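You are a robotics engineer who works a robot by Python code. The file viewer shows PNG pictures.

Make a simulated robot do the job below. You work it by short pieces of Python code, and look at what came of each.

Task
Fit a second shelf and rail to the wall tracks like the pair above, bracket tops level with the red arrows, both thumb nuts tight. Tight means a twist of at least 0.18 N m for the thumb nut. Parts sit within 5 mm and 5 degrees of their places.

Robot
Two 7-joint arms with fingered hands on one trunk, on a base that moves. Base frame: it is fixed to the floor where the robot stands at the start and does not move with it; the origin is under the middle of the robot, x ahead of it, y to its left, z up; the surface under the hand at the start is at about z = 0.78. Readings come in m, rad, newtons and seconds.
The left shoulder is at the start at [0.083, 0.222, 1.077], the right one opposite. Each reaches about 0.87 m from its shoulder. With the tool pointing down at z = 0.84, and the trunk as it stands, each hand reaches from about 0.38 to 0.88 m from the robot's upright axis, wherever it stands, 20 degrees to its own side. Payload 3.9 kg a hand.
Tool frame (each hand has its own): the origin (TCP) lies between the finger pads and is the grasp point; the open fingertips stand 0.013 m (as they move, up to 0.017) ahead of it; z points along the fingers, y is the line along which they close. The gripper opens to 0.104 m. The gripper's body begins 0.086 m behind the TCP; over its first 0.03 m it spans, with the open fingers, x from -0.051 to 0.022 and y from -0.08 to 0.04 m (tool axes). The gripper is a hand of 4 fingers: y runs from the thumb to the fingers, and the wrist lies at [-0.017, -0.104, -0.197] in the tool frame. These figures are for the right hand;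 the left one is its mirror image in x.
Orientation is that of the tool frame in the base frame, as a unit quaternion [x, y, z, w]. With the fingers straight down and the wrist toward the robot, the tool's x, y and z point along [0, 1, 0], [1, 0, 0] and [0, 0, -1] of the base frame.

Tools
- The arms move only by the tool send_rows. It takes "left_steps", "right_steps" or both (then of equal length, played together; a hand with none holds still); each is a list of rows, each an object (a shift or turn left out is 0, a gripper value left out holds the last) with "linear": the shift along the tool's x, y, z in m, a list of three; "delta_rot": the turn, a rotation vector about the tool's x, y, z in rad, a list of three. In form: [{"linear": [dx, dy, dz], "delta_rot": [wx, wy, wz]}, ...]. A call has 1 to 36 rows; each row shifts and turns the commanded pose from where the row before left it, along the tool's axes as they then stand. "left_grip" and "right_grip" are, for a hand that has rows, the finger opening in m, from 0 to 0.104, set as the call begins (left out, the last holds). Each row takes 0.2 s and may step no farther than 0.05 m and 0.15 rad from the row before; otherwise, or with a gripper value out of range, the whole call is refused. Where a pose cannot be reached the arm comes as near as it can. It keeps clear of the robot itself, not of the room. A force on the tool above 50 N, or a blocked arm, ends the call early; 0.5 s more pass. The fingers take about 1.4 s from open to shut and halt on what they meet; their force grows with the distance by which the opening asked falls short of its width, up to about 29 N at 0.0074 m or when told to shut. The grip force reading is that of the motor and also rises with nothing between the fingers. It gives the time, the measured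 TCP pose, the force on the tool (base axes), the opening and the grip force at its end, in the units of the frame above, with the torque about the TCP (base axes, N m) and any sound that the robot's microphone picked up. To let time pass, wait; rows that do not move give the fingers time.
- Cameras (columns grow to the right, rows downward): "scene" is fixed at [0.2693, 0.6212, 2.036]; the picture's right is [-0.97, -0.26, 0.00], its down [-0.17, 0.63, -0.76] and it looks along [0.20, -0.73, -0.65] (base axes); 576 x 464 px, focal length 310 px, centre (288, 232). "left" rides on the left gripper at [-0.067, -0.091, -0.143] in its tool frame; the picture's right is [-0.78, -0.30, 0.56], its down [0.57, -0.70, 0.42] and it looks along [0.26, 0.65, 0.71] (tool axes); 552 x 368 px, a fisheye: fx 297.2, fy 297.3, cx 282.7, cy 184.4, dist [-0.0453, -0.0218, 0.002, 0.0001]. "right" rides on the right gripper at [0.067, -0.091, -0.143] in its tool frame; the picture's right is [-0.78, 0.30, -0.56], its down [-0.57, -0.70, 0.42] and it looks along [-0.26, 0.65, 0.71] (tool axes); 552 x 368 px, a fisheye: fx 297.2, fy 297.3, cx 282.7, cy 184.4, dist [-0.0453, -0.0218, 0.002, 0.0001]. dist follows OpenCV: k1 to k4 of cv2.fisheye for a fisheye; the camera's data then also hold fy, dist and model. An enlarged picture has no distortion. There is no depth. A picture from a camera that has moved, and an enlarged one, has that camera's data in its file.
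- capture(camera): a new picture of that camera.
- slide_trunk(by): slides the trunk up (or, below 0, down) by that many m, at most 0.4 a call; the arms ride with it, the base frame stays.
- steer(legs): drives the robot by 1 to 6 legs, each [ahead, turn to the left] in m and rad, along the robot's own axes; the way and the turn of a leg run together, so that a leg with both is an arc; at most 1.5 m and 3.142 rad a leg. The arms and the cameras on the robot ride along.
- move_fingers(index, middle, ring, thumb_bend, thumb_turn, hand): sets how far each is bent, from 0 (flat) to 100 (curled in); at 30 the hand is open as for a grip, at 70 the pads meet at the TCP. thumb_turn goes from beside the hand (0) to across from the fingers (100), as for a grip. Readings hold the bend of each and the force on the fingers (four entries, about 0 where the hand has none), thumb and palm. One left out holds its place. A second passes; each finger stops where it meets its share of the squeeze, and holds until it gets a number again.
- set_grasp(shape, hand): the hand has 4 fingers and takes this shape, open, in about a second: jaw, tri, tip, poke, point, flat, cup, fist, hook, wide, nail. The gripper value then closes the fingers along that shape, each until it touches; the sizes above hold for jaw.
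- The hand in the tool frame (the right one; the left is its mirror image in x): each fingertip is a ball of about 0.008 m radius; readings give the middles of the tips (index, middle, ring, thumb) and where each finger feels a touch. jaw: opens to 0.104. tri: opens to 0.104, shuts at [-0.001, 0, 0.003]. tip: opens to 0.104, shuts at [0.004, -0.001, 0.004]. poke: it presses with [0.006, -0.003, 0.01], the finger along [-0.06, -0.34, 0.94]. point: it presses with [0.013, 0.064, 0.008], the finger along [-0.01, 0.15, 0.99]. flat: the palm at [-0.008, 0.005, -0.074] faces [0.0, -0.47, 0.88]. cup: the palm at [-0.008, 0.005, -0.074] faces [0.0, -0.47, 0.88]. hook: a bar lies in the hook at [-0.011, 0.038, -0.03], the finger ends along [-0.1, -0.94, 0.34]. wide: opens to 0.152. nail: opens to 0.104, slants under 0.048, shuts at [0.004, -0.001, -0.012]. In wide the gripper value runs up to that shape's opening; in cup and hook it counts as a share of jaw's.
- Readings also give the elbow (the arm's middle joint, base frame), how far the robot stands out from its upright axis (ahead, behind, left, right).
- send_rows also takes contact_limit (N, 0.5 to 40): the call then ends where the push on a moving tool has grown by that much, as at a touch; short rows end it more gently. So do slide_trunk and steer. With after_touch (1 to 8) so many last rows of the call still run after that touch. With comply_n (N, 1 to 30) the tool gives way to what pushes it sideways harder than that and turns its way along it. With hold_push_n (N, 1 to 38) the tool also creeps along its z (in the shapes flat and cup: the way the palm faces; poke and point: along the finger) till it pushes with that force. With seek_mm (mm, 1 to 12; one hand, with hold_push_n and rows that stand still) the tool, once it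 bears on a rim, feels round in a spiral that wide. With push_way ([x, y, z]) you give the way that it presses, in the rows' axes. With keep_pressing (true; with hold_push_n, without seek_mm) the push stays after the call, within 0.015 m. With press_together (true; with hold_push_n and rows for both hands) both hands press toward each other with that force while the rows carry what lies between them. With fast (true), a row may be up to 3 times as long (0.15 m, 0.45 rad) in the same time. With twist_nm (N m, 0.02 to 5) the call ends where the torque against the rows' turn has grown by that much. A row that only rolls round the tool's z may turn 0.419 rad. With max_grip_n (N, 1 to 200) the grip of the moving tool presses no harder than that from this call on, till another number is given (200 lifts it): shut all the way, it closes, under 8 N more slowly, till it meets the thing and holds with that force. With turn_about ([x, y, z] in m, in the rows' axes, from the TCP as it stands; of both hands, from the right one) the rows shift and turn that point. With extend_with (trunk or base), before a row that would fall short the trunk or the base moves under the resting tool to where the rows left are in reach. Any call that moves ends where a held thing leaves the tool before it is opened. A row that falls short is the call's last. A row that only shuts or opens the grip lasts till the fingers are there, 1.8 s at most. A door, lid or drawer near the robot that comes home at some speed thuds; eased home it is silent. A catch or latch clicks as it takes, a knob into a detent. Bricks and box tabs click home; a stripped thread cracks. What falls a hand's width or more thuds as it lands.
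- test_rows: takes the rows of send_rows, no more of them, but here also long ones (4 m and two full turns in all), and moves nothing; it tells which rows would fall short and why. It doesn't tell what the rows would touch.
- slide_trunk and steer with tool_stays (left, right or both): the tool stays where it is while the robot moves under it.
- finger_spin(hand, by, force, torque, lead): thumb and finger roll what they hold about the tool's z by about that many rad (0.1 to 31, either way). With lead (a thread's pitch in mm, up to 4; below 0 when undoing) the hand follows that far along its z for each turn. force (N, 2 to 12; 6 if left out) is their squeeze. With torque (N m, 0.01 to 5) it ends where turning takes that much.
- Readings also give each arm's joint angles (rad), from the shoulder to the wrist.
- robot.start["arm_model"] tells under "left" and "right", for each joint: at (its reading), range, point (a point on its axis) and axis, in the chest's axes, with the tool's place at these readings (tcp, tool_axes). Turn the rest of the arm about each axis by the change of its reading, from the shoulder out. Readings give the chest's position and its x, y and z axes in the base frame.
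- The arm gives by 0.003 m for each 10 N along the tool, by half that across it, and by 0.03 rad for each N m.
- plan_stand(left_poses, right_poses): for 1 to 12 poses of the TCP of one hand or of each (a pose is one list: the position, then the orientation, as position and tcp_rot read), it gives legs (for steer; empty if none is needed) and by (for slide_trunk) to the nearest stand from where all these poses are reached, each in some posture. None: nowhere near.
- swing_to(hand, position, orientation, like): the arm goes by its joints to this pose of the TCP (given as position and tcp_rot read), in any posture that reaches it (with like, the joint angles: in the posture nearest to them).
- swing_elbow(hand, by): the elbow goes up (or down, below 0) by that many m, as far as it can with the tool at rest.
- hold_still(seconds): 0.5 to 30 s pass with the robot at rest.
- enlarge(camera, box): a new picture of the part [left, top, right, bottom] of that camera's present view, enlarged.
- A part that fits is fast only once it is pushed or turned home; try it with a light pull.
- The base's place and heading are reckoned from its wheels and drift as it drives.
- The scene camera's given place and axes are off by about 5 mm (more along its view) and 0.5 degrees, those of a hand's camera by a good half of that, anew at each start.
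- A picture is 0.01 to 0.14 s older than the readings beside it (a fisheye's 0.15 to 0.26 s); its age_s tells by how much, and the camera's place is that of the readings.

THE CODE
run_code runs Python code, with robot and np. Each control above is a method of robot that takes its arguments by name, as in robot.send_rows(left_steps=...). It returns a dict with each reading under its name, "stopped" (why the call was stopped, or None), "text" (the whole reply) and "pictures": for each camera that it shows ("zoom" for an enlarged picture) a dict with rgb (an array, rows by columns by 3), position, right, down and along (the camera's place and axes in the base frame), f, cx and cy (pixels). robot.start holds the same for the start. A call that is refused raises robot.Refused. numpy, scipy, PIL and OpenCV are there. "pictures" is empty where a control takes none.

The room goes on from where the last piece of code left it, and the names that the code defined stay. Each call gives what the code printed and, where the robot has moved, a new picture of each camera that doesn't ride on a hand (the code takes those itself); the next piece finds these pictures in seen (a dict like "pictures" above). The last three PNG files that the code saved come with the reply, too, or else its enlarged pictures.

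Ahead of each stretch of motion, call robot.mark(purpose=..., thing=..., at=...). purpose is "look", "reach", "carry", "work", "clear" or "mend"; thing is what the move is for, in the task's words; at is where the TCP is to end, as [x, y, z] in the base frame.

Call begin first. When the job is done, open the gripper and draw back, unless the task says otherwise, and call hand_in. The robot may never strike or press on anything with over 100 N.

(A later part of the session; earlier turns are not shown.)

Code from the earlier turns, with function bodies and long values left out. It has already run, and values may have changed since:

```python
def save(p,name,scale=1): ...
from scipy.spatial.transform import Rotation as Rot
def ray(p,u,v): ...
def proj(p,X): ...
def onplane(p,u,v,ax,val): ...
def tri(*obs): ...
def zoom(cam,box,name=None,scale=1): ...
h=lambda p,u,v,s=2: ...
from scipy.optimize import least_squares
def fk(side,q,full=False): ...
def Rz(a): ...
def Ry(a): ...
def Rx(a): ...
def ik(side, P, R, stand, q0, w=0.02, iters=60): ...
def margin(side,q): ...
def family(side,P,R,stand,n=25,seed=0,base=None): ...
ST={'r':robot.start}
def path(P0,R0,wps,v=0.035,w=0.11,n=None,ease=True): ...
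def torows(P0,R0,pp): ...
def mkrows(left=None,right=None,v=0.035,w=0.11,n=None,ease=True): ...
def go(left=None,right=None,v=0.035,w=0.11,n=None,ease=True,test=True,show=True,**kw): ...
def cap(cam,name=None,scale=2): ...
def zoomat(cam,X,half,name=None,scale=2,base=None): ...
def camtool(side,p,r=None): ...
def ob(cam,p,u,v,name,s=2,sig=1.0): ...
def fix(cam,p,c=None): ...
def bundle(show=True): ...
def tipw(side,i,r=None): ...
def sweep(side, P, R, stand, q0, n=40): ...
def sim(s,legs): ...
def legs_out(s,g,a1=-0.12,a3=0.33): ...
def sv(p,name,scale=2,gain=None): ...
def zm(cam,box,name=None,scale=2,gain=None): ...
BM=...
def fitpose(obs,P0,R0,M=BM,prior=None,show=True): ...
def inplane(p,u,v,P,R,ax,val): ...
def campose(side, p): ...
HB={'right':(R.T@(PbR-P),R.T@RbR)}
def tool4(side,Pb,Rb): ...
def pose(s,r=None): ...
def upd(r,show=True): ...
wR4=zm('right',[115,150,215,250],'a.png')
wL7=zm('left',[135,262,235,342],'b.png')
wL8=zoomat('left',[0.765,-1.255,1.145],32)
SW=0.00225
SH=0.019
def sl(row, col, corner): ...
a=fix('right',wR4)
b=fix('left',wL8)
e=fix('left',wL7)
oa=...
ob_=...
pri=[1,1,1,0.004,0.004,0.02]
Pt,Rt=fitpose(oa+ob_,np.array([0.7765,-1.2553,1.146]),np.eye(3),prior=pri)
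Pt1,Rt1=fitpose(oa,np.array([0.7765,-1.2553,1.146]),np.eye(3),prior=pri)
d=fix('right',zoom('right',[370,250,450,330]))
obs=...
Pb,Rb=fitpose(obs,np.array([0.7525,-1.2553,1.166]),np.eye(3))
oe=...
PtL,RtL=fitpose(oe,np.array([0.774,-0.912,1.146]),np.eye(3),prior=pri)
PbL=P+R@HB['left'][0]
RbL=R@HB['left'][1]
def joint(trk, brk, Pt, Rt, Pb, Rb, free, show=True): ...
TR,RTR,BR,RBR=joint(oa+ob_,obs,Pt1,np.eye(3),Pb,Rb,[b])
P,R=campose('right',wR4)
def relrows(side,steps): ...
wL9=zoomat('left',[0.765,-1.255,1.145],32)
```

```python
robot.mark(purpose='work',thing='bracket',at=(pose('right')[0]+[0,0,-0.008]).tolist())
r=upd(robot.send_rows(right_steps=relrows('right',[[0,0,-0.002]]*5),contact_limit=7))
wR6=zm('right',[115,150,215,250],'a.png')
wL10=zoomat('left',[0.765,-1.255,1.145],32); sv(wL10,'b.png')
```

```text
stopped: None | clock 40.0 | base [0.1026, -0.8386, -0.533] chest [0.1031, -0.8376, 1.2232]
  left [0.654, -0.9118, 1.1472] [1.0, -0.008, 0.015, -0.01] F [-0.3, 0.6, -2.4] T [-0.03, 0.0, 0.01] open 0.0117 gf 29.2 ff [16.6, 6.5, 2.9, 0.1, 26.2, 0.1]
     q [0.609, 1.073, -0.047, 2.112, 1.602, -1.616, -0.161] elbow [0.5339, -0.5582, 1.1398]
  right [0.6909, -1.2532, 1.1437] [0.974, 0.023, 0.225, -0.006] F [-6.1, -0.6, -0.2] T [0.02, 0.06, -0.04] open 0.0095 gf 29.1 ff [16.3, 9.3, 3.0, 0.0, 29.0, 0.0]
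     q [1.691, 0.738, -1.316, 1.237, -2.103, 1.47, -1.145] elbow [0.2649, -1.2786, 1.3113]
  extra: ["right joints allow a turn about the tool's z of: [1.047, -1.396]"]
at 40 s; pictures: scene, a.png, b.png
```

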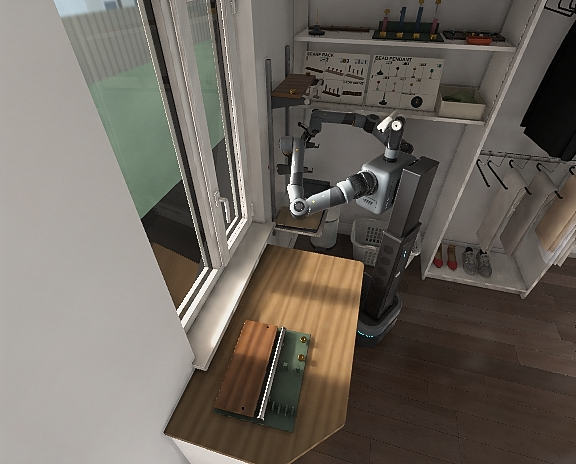

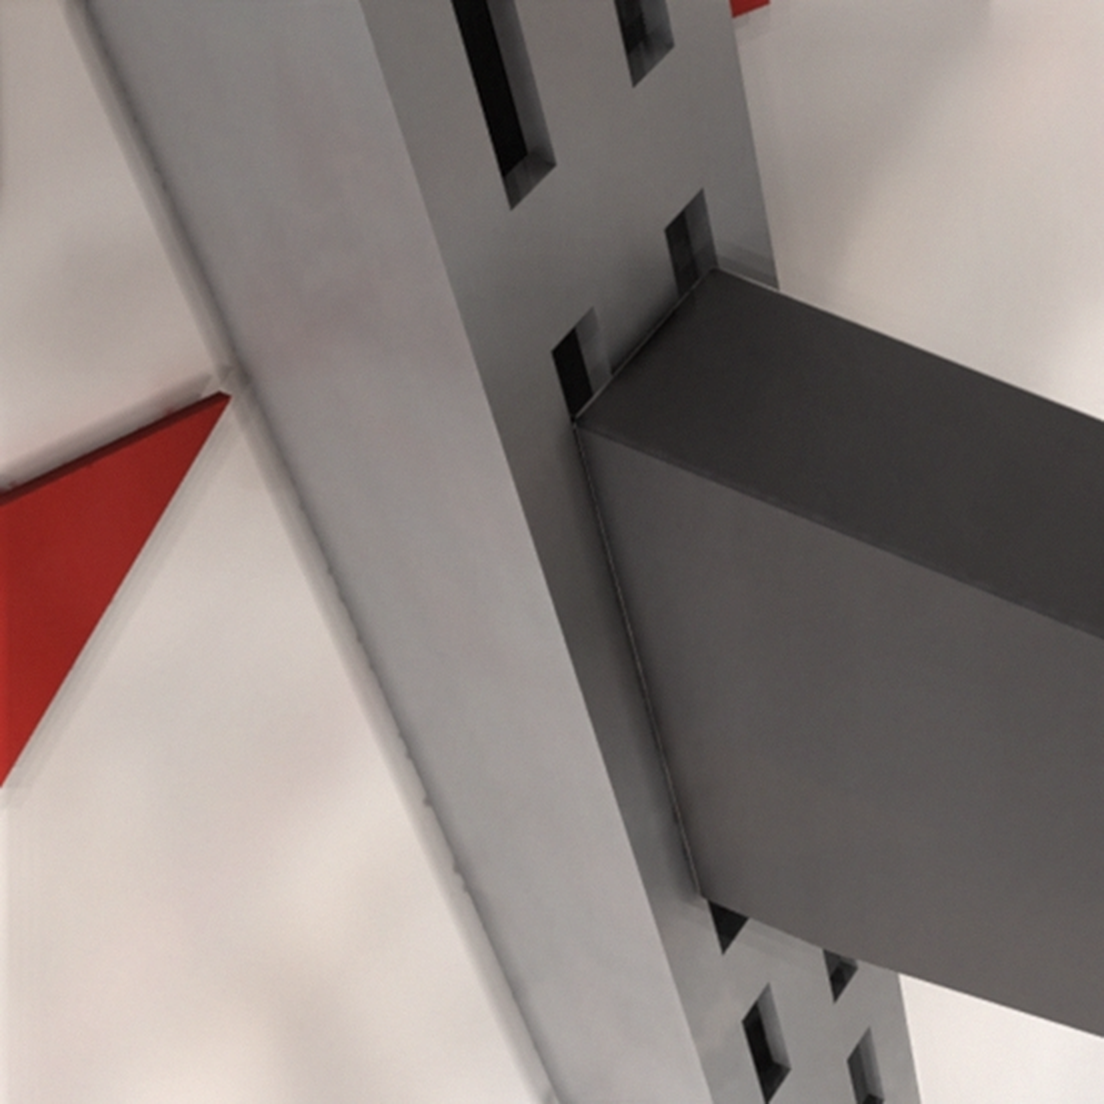

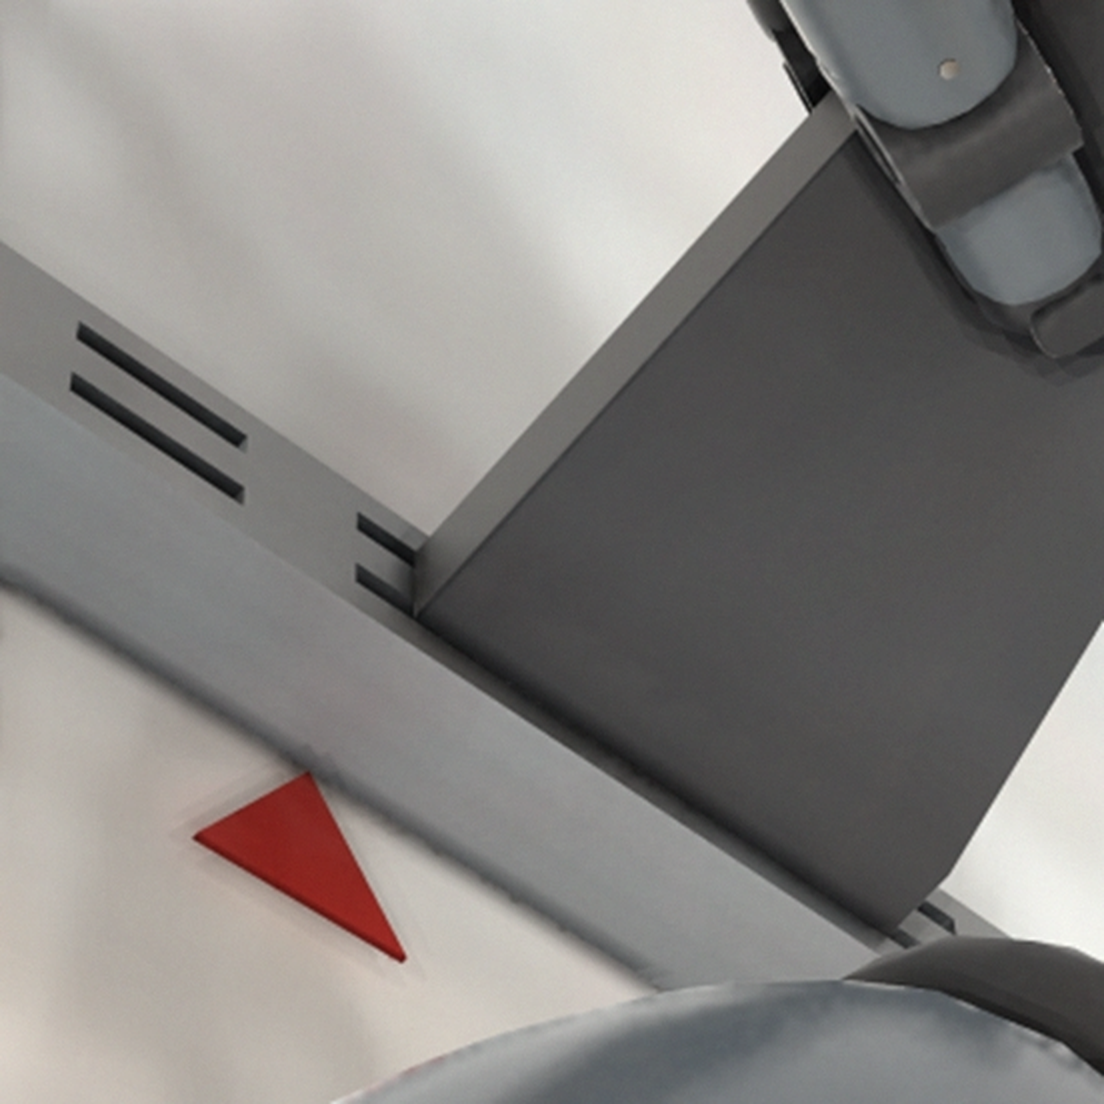

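```python
robot.mark(purpose='work',thing='bracket',at=(pose('right')[0]+[0,0,-0.002]).tolist())
r=upd(robot.send_rows(right_steps=relrows('right',[[0,0,-0.0015]]*3),contact_limit=5))
wR7=zm('right',[115,150,215,250],'a.png')
robot.mark(purpose='work',thing='bracket',at=(pose('left')[0]+[0.0276,-0.001,0.001]).tolist())
r=upd(robot.send_rows(left_steps=relrows('left',[[0.005,-0.001,0.001],[0.005,0,0],[0.004,0,0]]+[[0.003,0,0]]*5),contact_limit=6))
wL11=zm('left',[135,262,235,342],'b.png')
```

```text
stopped: stopped in row 3 (right hand): the force on the tool changed by as much as was asked; the commanded pose now lies on the row's line, as far along as the tool got | clock 41.2 | base [0.1027, -0.8386, -0.533] chest [0.1031, -0.8377, 1.2232]
  left [0.654, -0.9118, 1.1471] [1.0, -0.007, 0.015, -0.009] F [0.0, 0.9, -2.0] T [0.02, 0.02, -0.01] open 0.0117 gf 28.9 ff [16.5, 6.8, 3.6, 0.0, 26.8, 0.0]
     q [0.609, 1.073, -0.047, 2.112, 1.602, -1.618, -0.161] elbow [0.5339, -0.5582, 1.1398]
  right [0.6909, -1.2532, 1.1437] [0.974, 0.023, 0.225, -0.006] F [-5.7, -0.2, -1.0] T [0.0, 0.02, -0.01] open 0.0094 gf 28.9 ff [16.4, 9.3, 2.0, 0.0, 28.2, 0.0]
     q [1.693, 0.74, -1.316, 1.237, -2.103, 1.468, -1.145] elbow [0.2649, -1.2786, 1.3113]
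  extra: ["right joints allow a turn about the tool's z of: [1.047, -1.396]", "stopped in row 3 (right hand): the force on the tool changed by as much as was asked; the commanded pose now lies on the row's line, as far along as the tool got"]
stopped: stopped in row 8 (left hand): the force on the tool changed by as much as was asked; the commanded pose now lies on the row's line, as far along as the tool got | clock 43.2 | base [0.1027, -0.8386, -0.531] chest [0.1034, -0.8379, 1.2232]
  left [0.674, -0.9123, 1.1472] [1.0, -0.007, 0.015, -0.009] F [-3.0, -0.5, -2.4] T [-0.02, 0.02, -0.02] open 0.0117 gf 29.1 ff [16.5, 6.8, 3.9, 0.0, 27.2, 0.0]
     q [0.649, 1.065, -0.075, 2.037, 1.593, -1.62, -0.208] elbow [0.5376, -0.5658, 1.1396]
  right [0.6906, -1.2528, 1.1437] [0.974, 0.023, 0.226, -0.006] F [-2.8, 0.7, -1.2] T [0.01, 0.01, -0.03] open 0.0094 gf 29.0 ff [16.5, 9.1, 1.9, 0.0, 27.5, 0.0]
     q [1.693, 0.742, -1.316, 1.243, -2.103, 1.47, -1.141] elbow [0.2638, -1.2773, 1.3154]
  extra: ["left joints allow a turn about the tool's z of: [2.793, -3.491]", "stopped in row 8 (left hand): the force on the tool changed by as much as was asked; the commanded pose now lies on the row's line, as far along as the tool got"]
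at 43 s; pictures: scene, a.png, b.png
```

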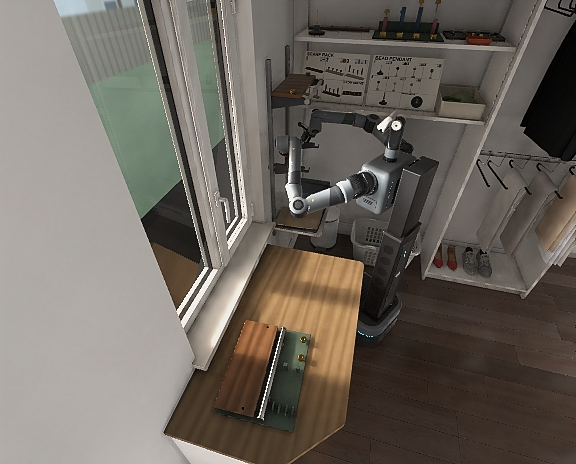

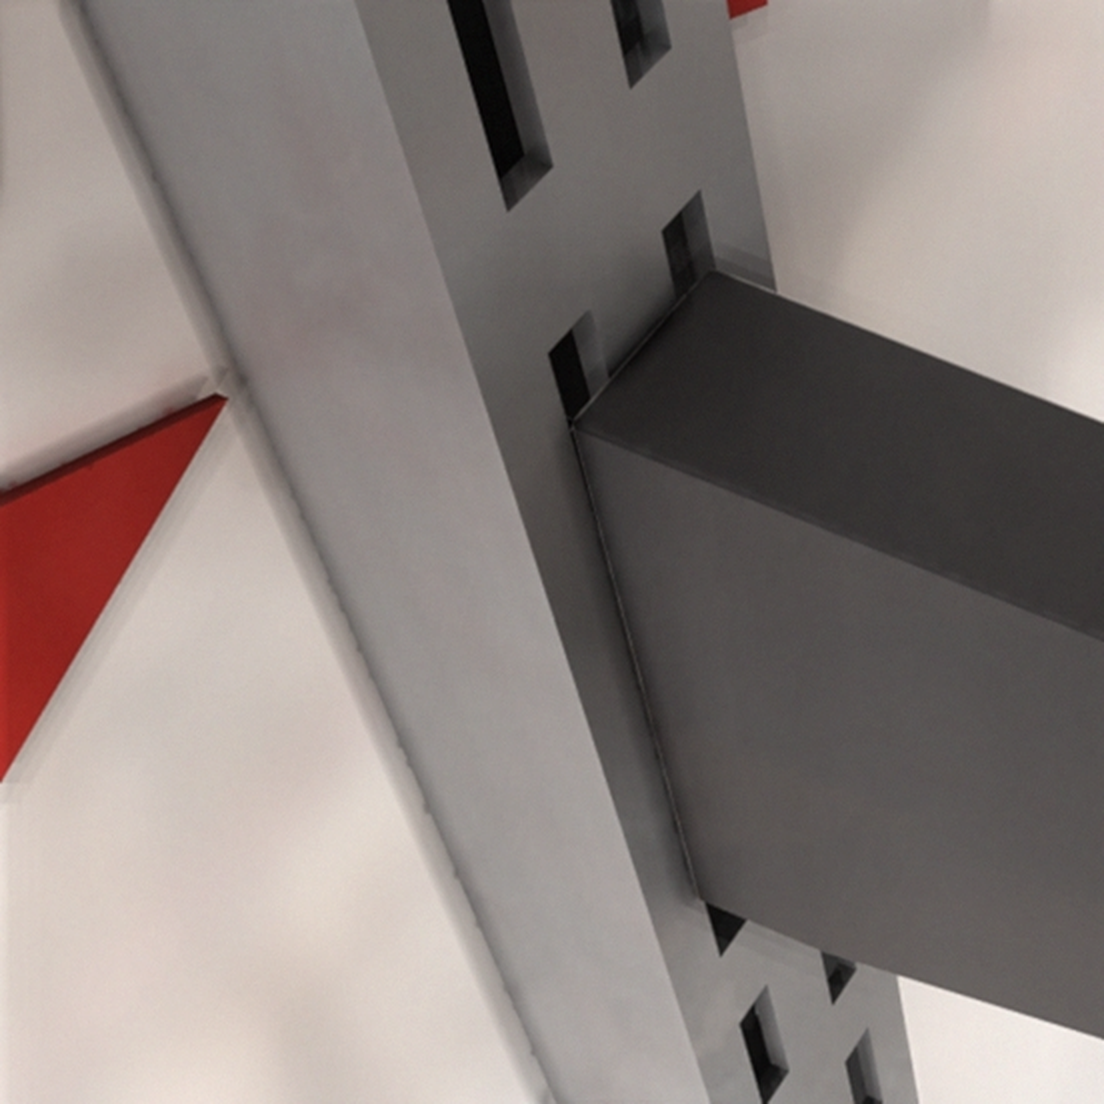

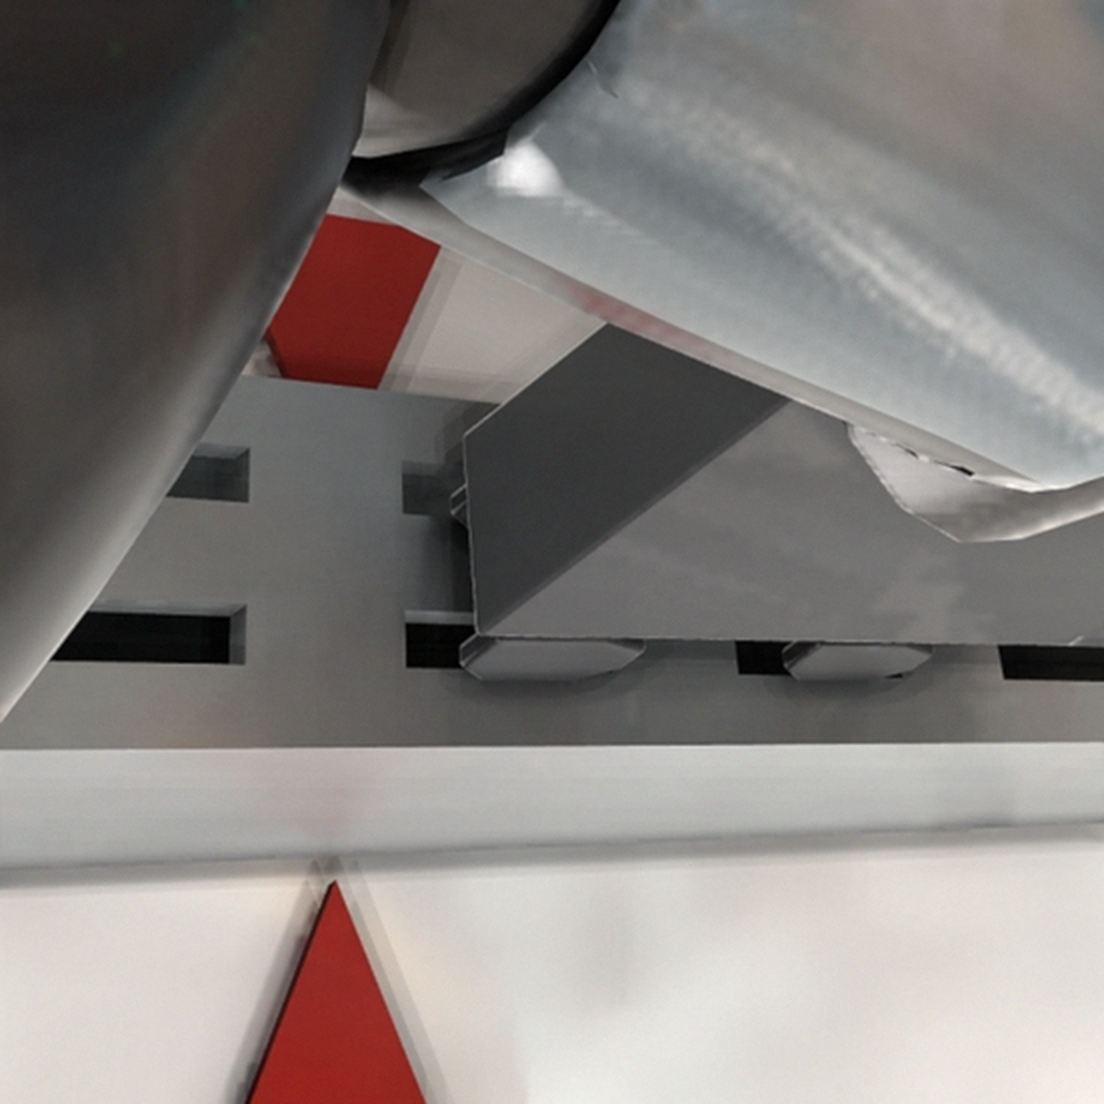

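```python
print(ST['r']['left_fingertips'])
robot.mark(purpose='mend',thing='bracket',at=(pose('left')[0]+[-0.002,-0.002,0.001]).tolist())
r=upd(robot.send_rows(left_steps=relrows('left',[[-0.002,-0.0005,0.0005],[0,-0.0017,0.0007]])))
print(r['left_fingertips'])
wL12=zm('left',[135,262,235,342],'a.png')
wL13=zm('left',[360,95,455,190],'b.png')
wL14=zm('left',[245,180,305,235])
```

```text
[[-0.0073, 0.0124, 0.0033], [0.011, 0.0123, 0.0033], [0.0306, 0.0121, 0.0002], [-0.0005, -0.013, 0.0014]]
stopped: None | clock 44.0 | base [0.1027, -0.8386, -0.533] chest [0.1038, -0.8378, 1.2233]
  left [0.6738, -0.9152, 1.1493] [1.0, -0.007, 0.015, -0.009] F [0.6, 0.6, -2.3] T [0.02, 0.05, 0.0] open 0.0117 gf 29.2 ff [16.4, 6.9, 4.0, 0.0, 27.4, 0.0]
     q [0.656, 1.063, -0.08, 2.039, 1.593, -1.621, -0.201] elbow [0.5363, -0.5702, 1.146]
  right [0.6907, -1.2528, 1.1437] [0.974, 0.023, 0.225, -0.006] F [-4.1, 0.5, 0.0] T [0.02, -0.02, -0.05] open 0.0094 gf 29.1 ff [16.5, 9.2, 1.9, 0.0, 27.7, 0.1]
     q [1.693, 0.742, -1.316, 1.244, -2.103, 1.47, -1.141] elbow [0.2633, -1.2804, 1.3145]
  extra: ["left joints allow a turn about the tool's z of: [2.793, -3.491]"]
[[-0.0073, 0.0124, 0.0033], [0.011, 0.0123, 0.0033], [0.0304, 0.0128, 0.0001], [-0.0005, -0.013, 0.0014]]
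at 44 s; pictures: scene, a.png, b.png
```

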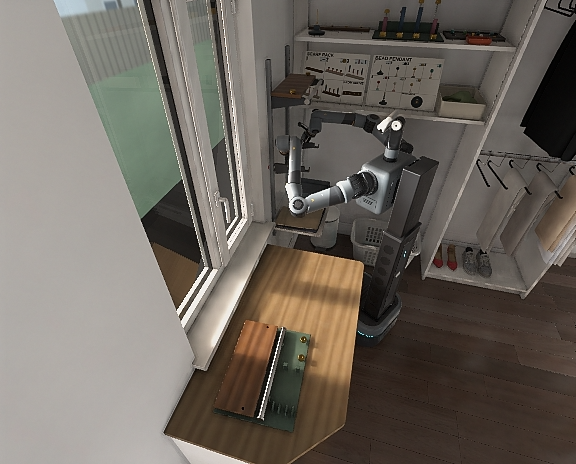

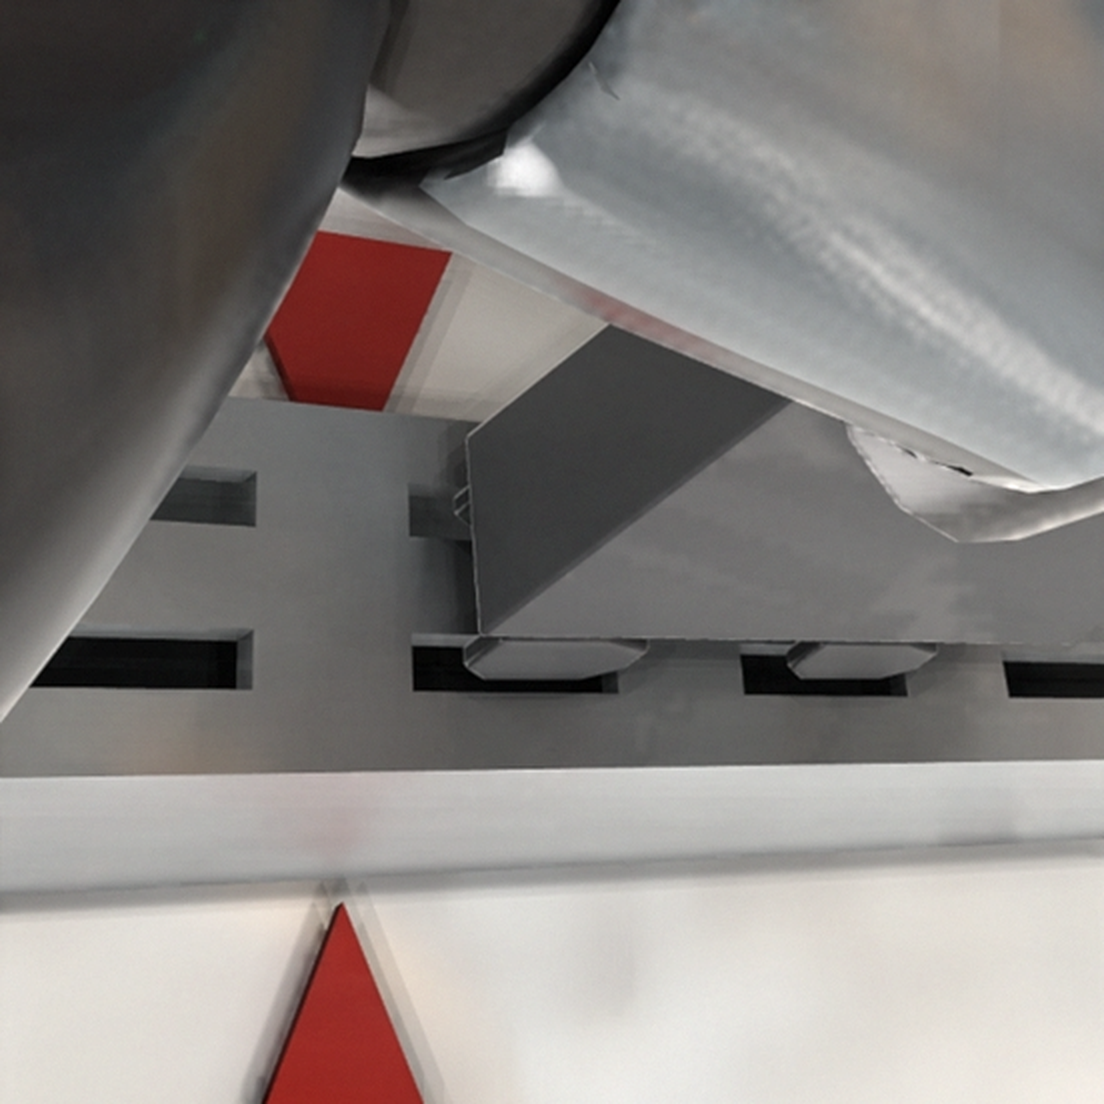

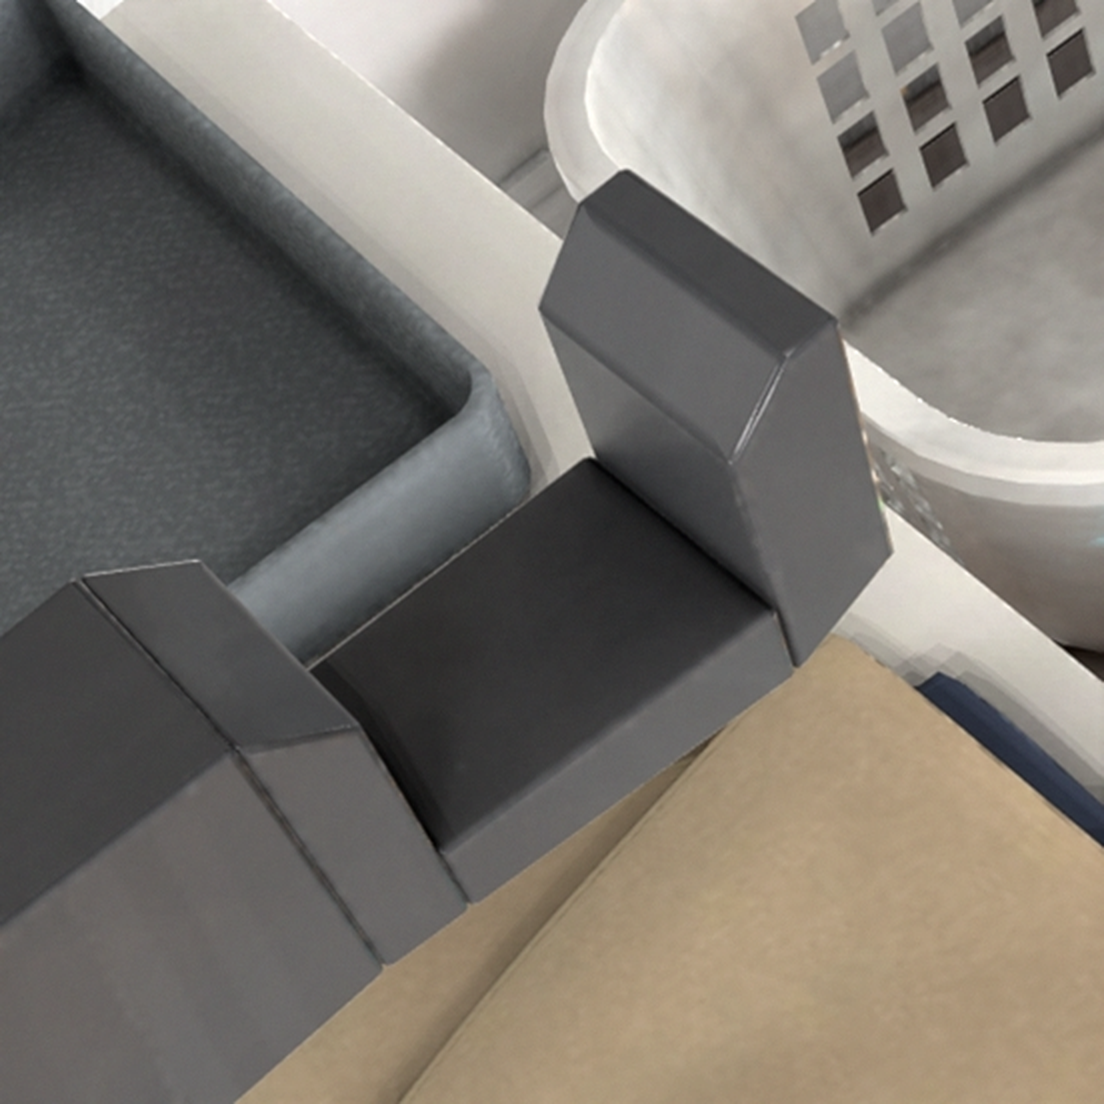

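```python
e=fix('left',wL12); f=fix('left',wL13)
oe=[(*h(e,u,v),sl(*k)) for (u,v),k in [((414,691),(0,1,'TL')),((411,633),(0,1,'TR')),((619,694),(0,1,'BL')),((410,537),(0,-1,'TL')),((407,482),(0,-1,'TR')),((252,690),(-1,1,'BL')),((254,628),(-1,1,'BR')),((256,527),(-1,-1,'BL')),((257,470),(-1,-1,'BR')),((745,695),(1,1,'TL')),((907,697),(1,1,'BL')),((1010,698),(2,1,'TL'))]]
obs=[(*h(e,467,436),'topF'),(*h(e,481,634),'topN'),(*h(f,80,579),'seamF'),(*h(f,233,746),'seamN'),(*h(f,384,966),'seamNb'),(*h(f,469,904),'crA'),(*h(f,796,668),'crB')]
TL,RTL,BL,RBL=joint(oe,obs,PtL,np.eye(3),PtL+[-0.01,0,0.019],np.eye(3),[])
for uv in [(484,679),(600,679),(806,679),(902,679)]: 
    X=BL+RBL@inplane(*h(e,*uv),BL,RBL,0,0.0092); print(RTL.T@(X-TL)*1000)
```

```text
res [0.08 0.07 0.03 0.06 0.08 0.06 0.07 0.02 0.06 0.07 0.12 0.14 0.15 0.16 0.49 0.25 0.09 0.1  0.21] cam [0. 0. 0. 0. 0. 0.]
track [ 0.7722 -0.9122  1.1479] rel [-0.0096  0.0004  0.0202] [-0.0117  0.0031  0.0291]
[-0.599   7.4745 13.158 ]
[-0.631   7.3342  2.2945]
[ -0.6949   7.0533 -19.4612]
[ -0.7284   6.9061 -30.8622]
at 44 s; pictures: none, as the robot has not moved
```

```python
robot.mark(purpose='work',thing='bracket',at=(pose('left')[0]+[0.0105,0.002,0]).tolist())
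r=upd(robot.send_rows(left_steps=relrows('left',[[0.002,-0.0002,0],[0.002,0,0],[0.0025,0.0007,0,0,0,-0.008],[0.0025,0.0007,0,0,0,-0.008],[0.0022,0.0007,0,0,0,-0.008]]),contact_limit=6))
wL15=zm('left',[135,262,235,342],'a.png')
```

```text
stopped: None | clock 45.4 | base [0.1026, -0.8386, -0.533] chest [0.1032, -0.8378, 1.2232]
  left [0.6833, -0.9134, 1.1487] [1.0, -0.019, 0.014, -0.011] F [-4.0, 0.7, -3.4] T [-0.02, 0.01, 0.01] open 0.0117 gf 29.3 ff [16.3, 6.8, 4.1, 0.1, 27.4, 0.1]
     q [0.677, 1.056, -0.089, 1.99, 1.604, -1.634, -0.25] elbow [0.542, -0.5708, 1.1452]
  right [0.6906, -1.2527, 1.1437] [0.974, 0.023, 0.226, -0.006] F [-1.5, 0.8, -1.4] T [-0.03, 0.01, -0.02] open 0.0094 gf 28.5 ff [16.7, 9.1, 1.8, 0.1, 27.5, 0.0]
     q [1.693, 0.742, -1.316, 1.243, -2.103, 1.468, -1.141] elbow [0.2621, -1.2765, 1.3126]
  extra: ["left joints allow a turn about the tool's z of: [2.618, -3.491]"]
at 45 s; pictures: scene, a.png
```

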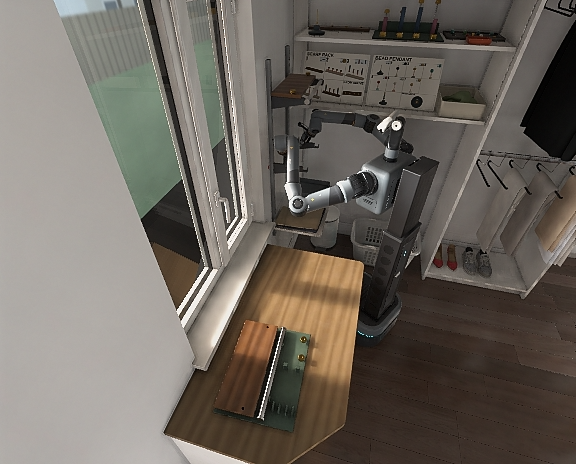

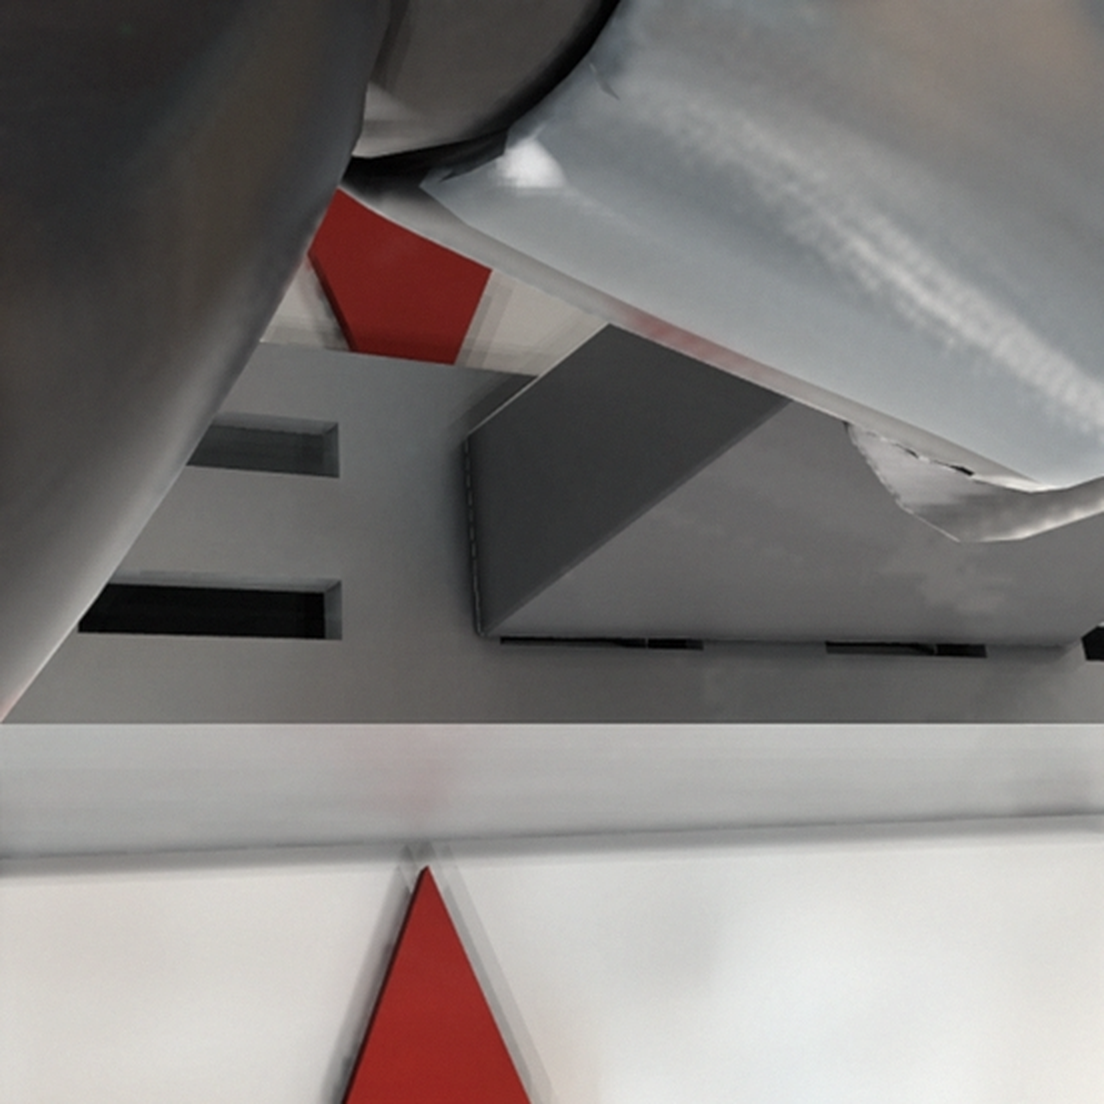

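```python
robot.mark(purpose='work',thing='bracket',at=(pose('left')[0]+[0,0,-0.008]).tolist())
r=upd(robot.send_rows(left_steps=relrows('left',[[0,0,-0.002]]*7),contact_limit=7))
wL16=zm('left',[135,262,235,342],'a.png')
r=upd(robot.send_rows(left_steps=relrows('left',[[-0.0015,0,0]]*2+[[0,0,0]]),right_steps=relrows('right',[[-0.0015,0,0]]*2+[[0,0,0]])))
wL17=zm('left',[135,262,235,342],'b.png'); wR8=zm('right',[115,150,215,250],'c.png')
```

```text
stopped: stopped in row 7 (left hand): the force on the tool changed by as much as was asked; the commanded pose now lies on the row's line, as far along as the tool got | clock 47.6 | base [0.1027, -0.8386, -0.533] chest [0.1035, -0.8377, 1.2232]
  left [0.683, -0.9127, 1.1393] [1.0, -0.019, 0.016, -0.01] F [-1.6, -0.5, 1.0] T [-0.01, -0.06, -0.01] open 0.0118 gf 28.8 ff [15.6, 7.6, 4.3, 0.1, 27.3, 0.0]
     q [0.649, 1.054, -0.091, 2.004, 1.59, -1.614, -0.258] elbow [0.539, -0.5677, 1.1391]
  right [0.6906, -1.2528, 1.1438] [0.974, 0.023, 0.225, -0.006] F [-2.4, 0.1, -1.4] T [-0.02, 0.03, 0.01] open 0.0094 gf 29.4 ff [16.4, 9.0, 1.8, 0.0, 27.4, 0.1]
     q [1.693, 0.742, -1.316, 1.243, -2.103, 1.47, -1.141] elbow [0.2621, -1.2765, 1.3126]
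  extra: ["left joints allow a turn about the tool's z of: [2.793, -3.142]", "stopped in row 7 (left hand): the force on the tool changed by as much as was asked; the commanded pose now lies on the row's line, as far along as the tool got"]
stopped: None | clock 48.4 | base [0.1027, -0.8386, -0.531] chest [0.1047, -0.8389, 1.2226]
  left [0.6827, -0.9125, 1.1396] [1.0, -0.018, 0.015, -0.01] F [0.4, -0.9, 0.8] T [0.0, -0.03, -0.02] open 0.0118 gf 28.6 ff [15.5, 8.0, 4.7, 0.0, 27.4, 0.0]
     q [0.646, 1.058, -0.086, 2.011, 1.59, -1.614, -0.253] elbow [0.5367, -0.566, 1.1402]
  right [0.6888, -1.2526, 1.1428] [0.974, 0.023, 0.226, -0.006] F [2.2, -0.9, -0.4] T [0.01, -0.01, 0.03] open 0.0094 gf 29.6 ff [16.5, 8.6, 2.1, 0.0, 27.0, 0.1]
     q [1.691, 0.75, -1.316, 1.257, -2.103, 1.47, -1.134] elbow [0.2614, -1.2805, 1.3131]
  extra: ["left joints allow a turn about the tool's z of: [2.793, -3.142]", "right joints allow a turn about the tool's z of: [1.222, -1.396]"]
at 48 s; pictures: scene, a.png, b.png, c.png
```

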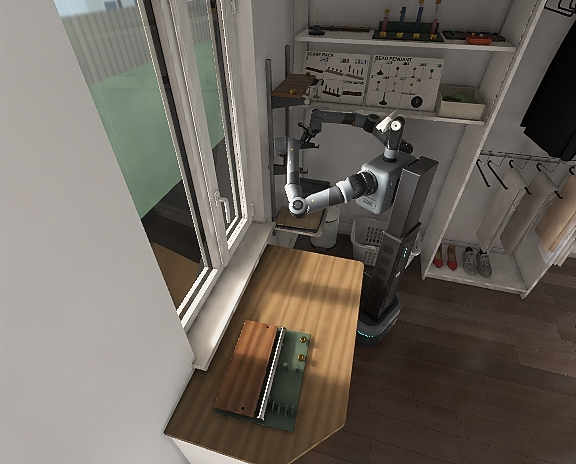

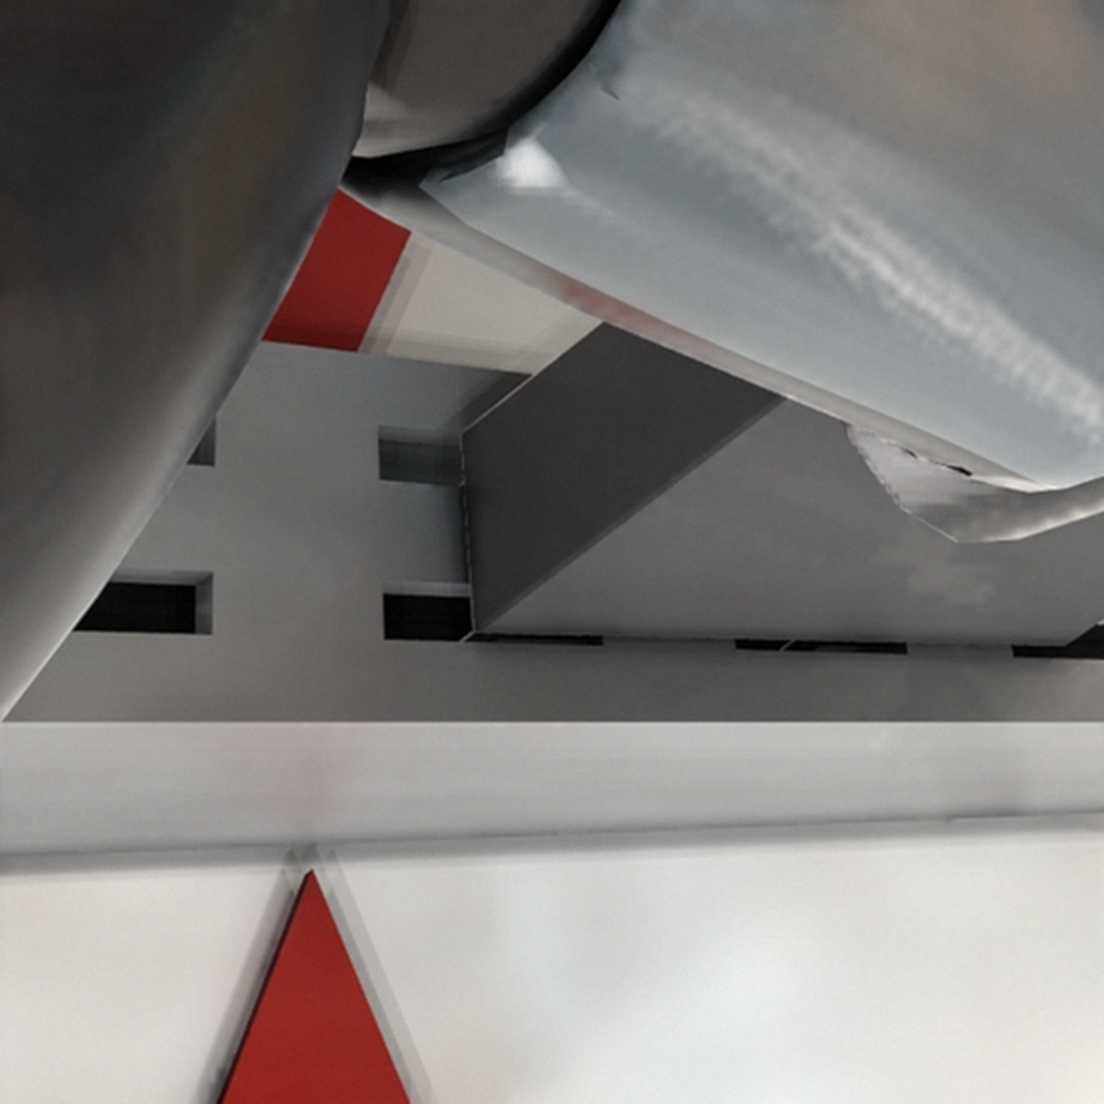

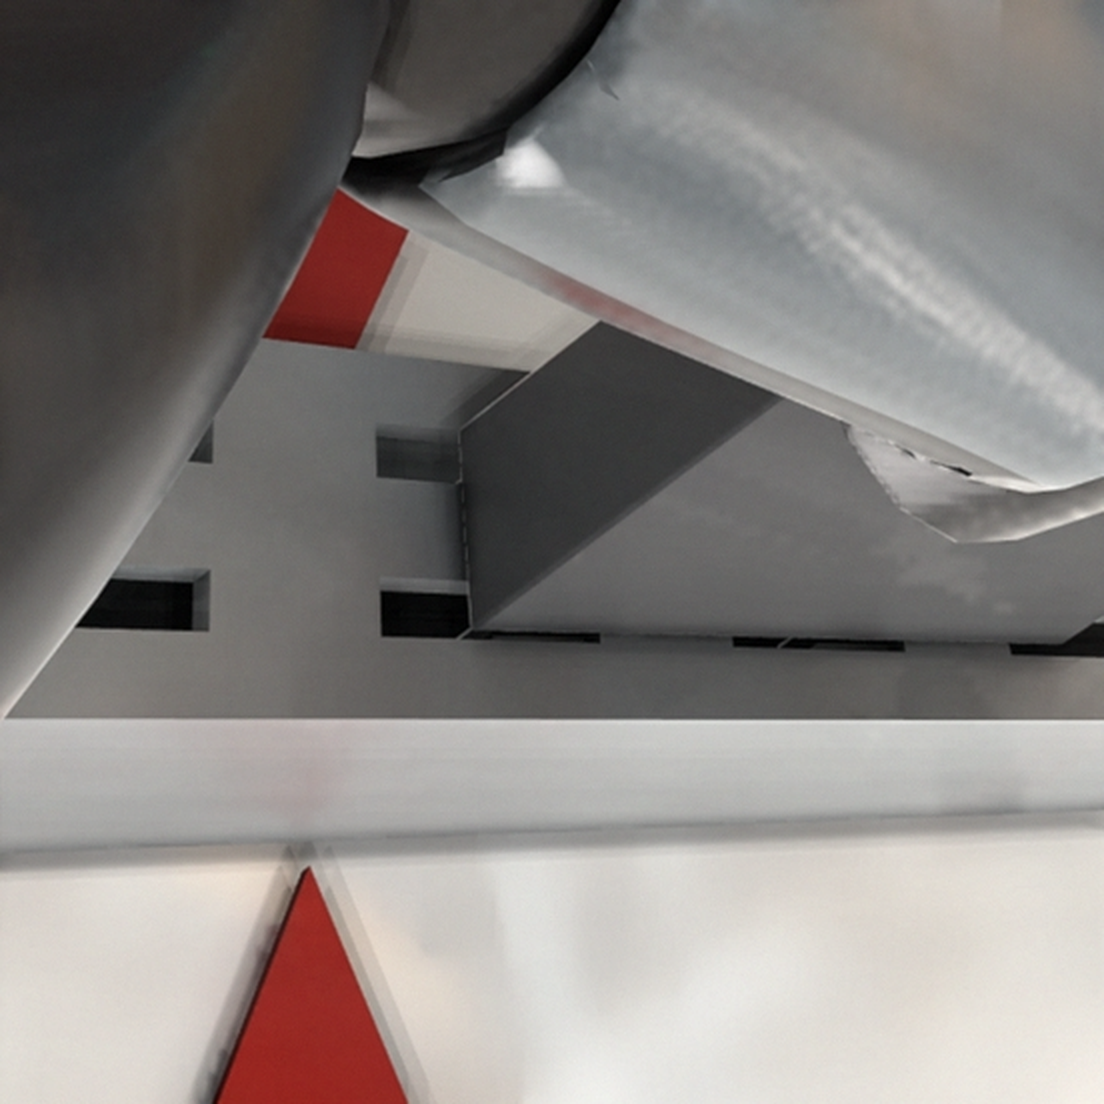

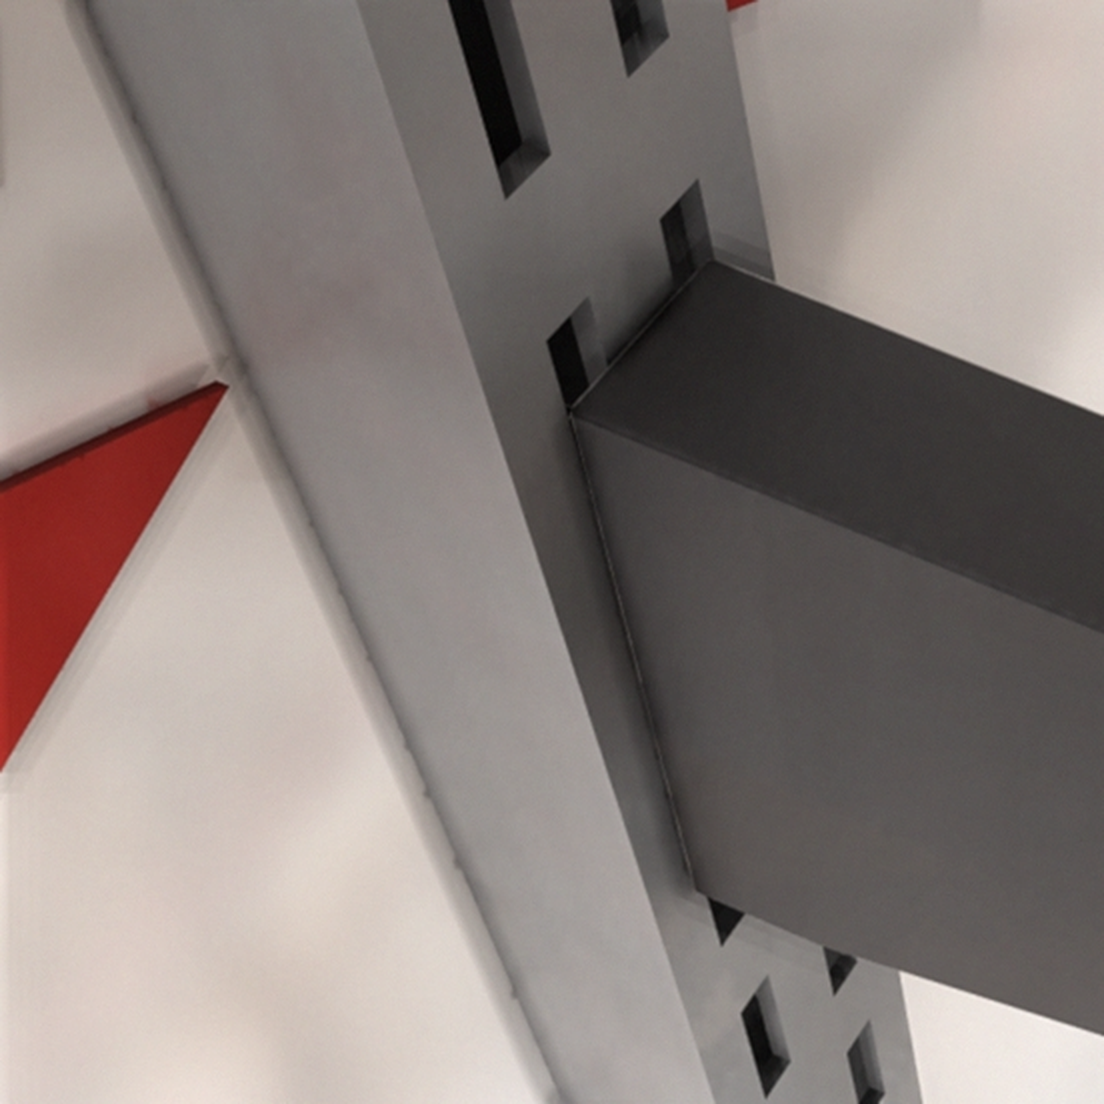

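```python
e=fix('left',wL17)
oe=[(*h(e,u,v),sl(*k)) for (u,v),k in [((382,636),(0,1,'TL')),((380,577),(0,1,'TR')),((600,642),(0,1,'BL')),((377,477),(0,-1,'TL')),((375,423),(0,-1,'TR')),((209,631),(-1,1,'BL')),((210,570),(-1,1,'BR')),((212,463),(-1,-1,'BL')),((734,647),(1,1,'TL')),((904,652),(1,1,'BL')),((1011,655),(2,1,'TL'))]]
TL,RTL=fitpose(oe,TL,np.eye(3),prior=pri); print(TL,'left top',inplane(*h(e,471,630),TL,RTL,0,0),'arrow',inplane(*h(e,309,867),TL,RTL,0,0.0195))
a=fix('right',wR8); P,R=campose('right',wR8)
oa=[(*h(a,u,v),sl(*k)) for (u,v),k in [((546,341),(0,1,'TL')),((589,298),(0,1,'TR')),((660,221),(0,-1,'TL')),((698,179),(0,-1,'TR')),((506,200),(-1,1,'BL')),((550,155),(-1,1,'BR')),((628,77),(-1,-1,'BL')),((668,37),(-1,-1,'BR')),((722,946),(2,1,'BL')),((766,1098),(3,1,'BL')),((741,1014),(3,1,'TL')),((790,1061),(3,1,'BR'))]]
TR,RTR=fitpose(oa,TR,np.eye(3),prior=pri); print(TR,'right top',inplane(*h(a,570,414),TR,RTR,0,0),'arrow',inplane(*h(a,227,386),TR,RTR,0,0.0195))
L7=cap('left'); sv(L7,'a.png'); wL18=zm('left',[40,0,260,90],'b.png'); wS1=zm('scene',[262,85,402,195],'c.png')
```

```text
res mm [0.05 0.13 0.13 0.03 0.14 0.07 0.23 0.06 0.1  0.13 0.16] sd [0.0008 0.0004 0.0006 0.003  0.0037 0.0156]
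[ 0.7717 -0.912   1.1476] left top [0.     0.0075 0.0115] arrow [0.0195 0.0159 0.0118]
res mm [0.03 0.22 0.1  0.09 0.1  0.16 0.19 0.09 0.12 0.18 0.14 0.1 ] sd [0.0005 0.0006 0.0009 0.0029 0.0027 0.0132]
[ 0.7716 -1.2546  1.1467] right top [0.     0.008  0.0113] arrow [0.0195 0.016  0.012 ]
at 48 s; pictures: a.png, b.png, c.png
```

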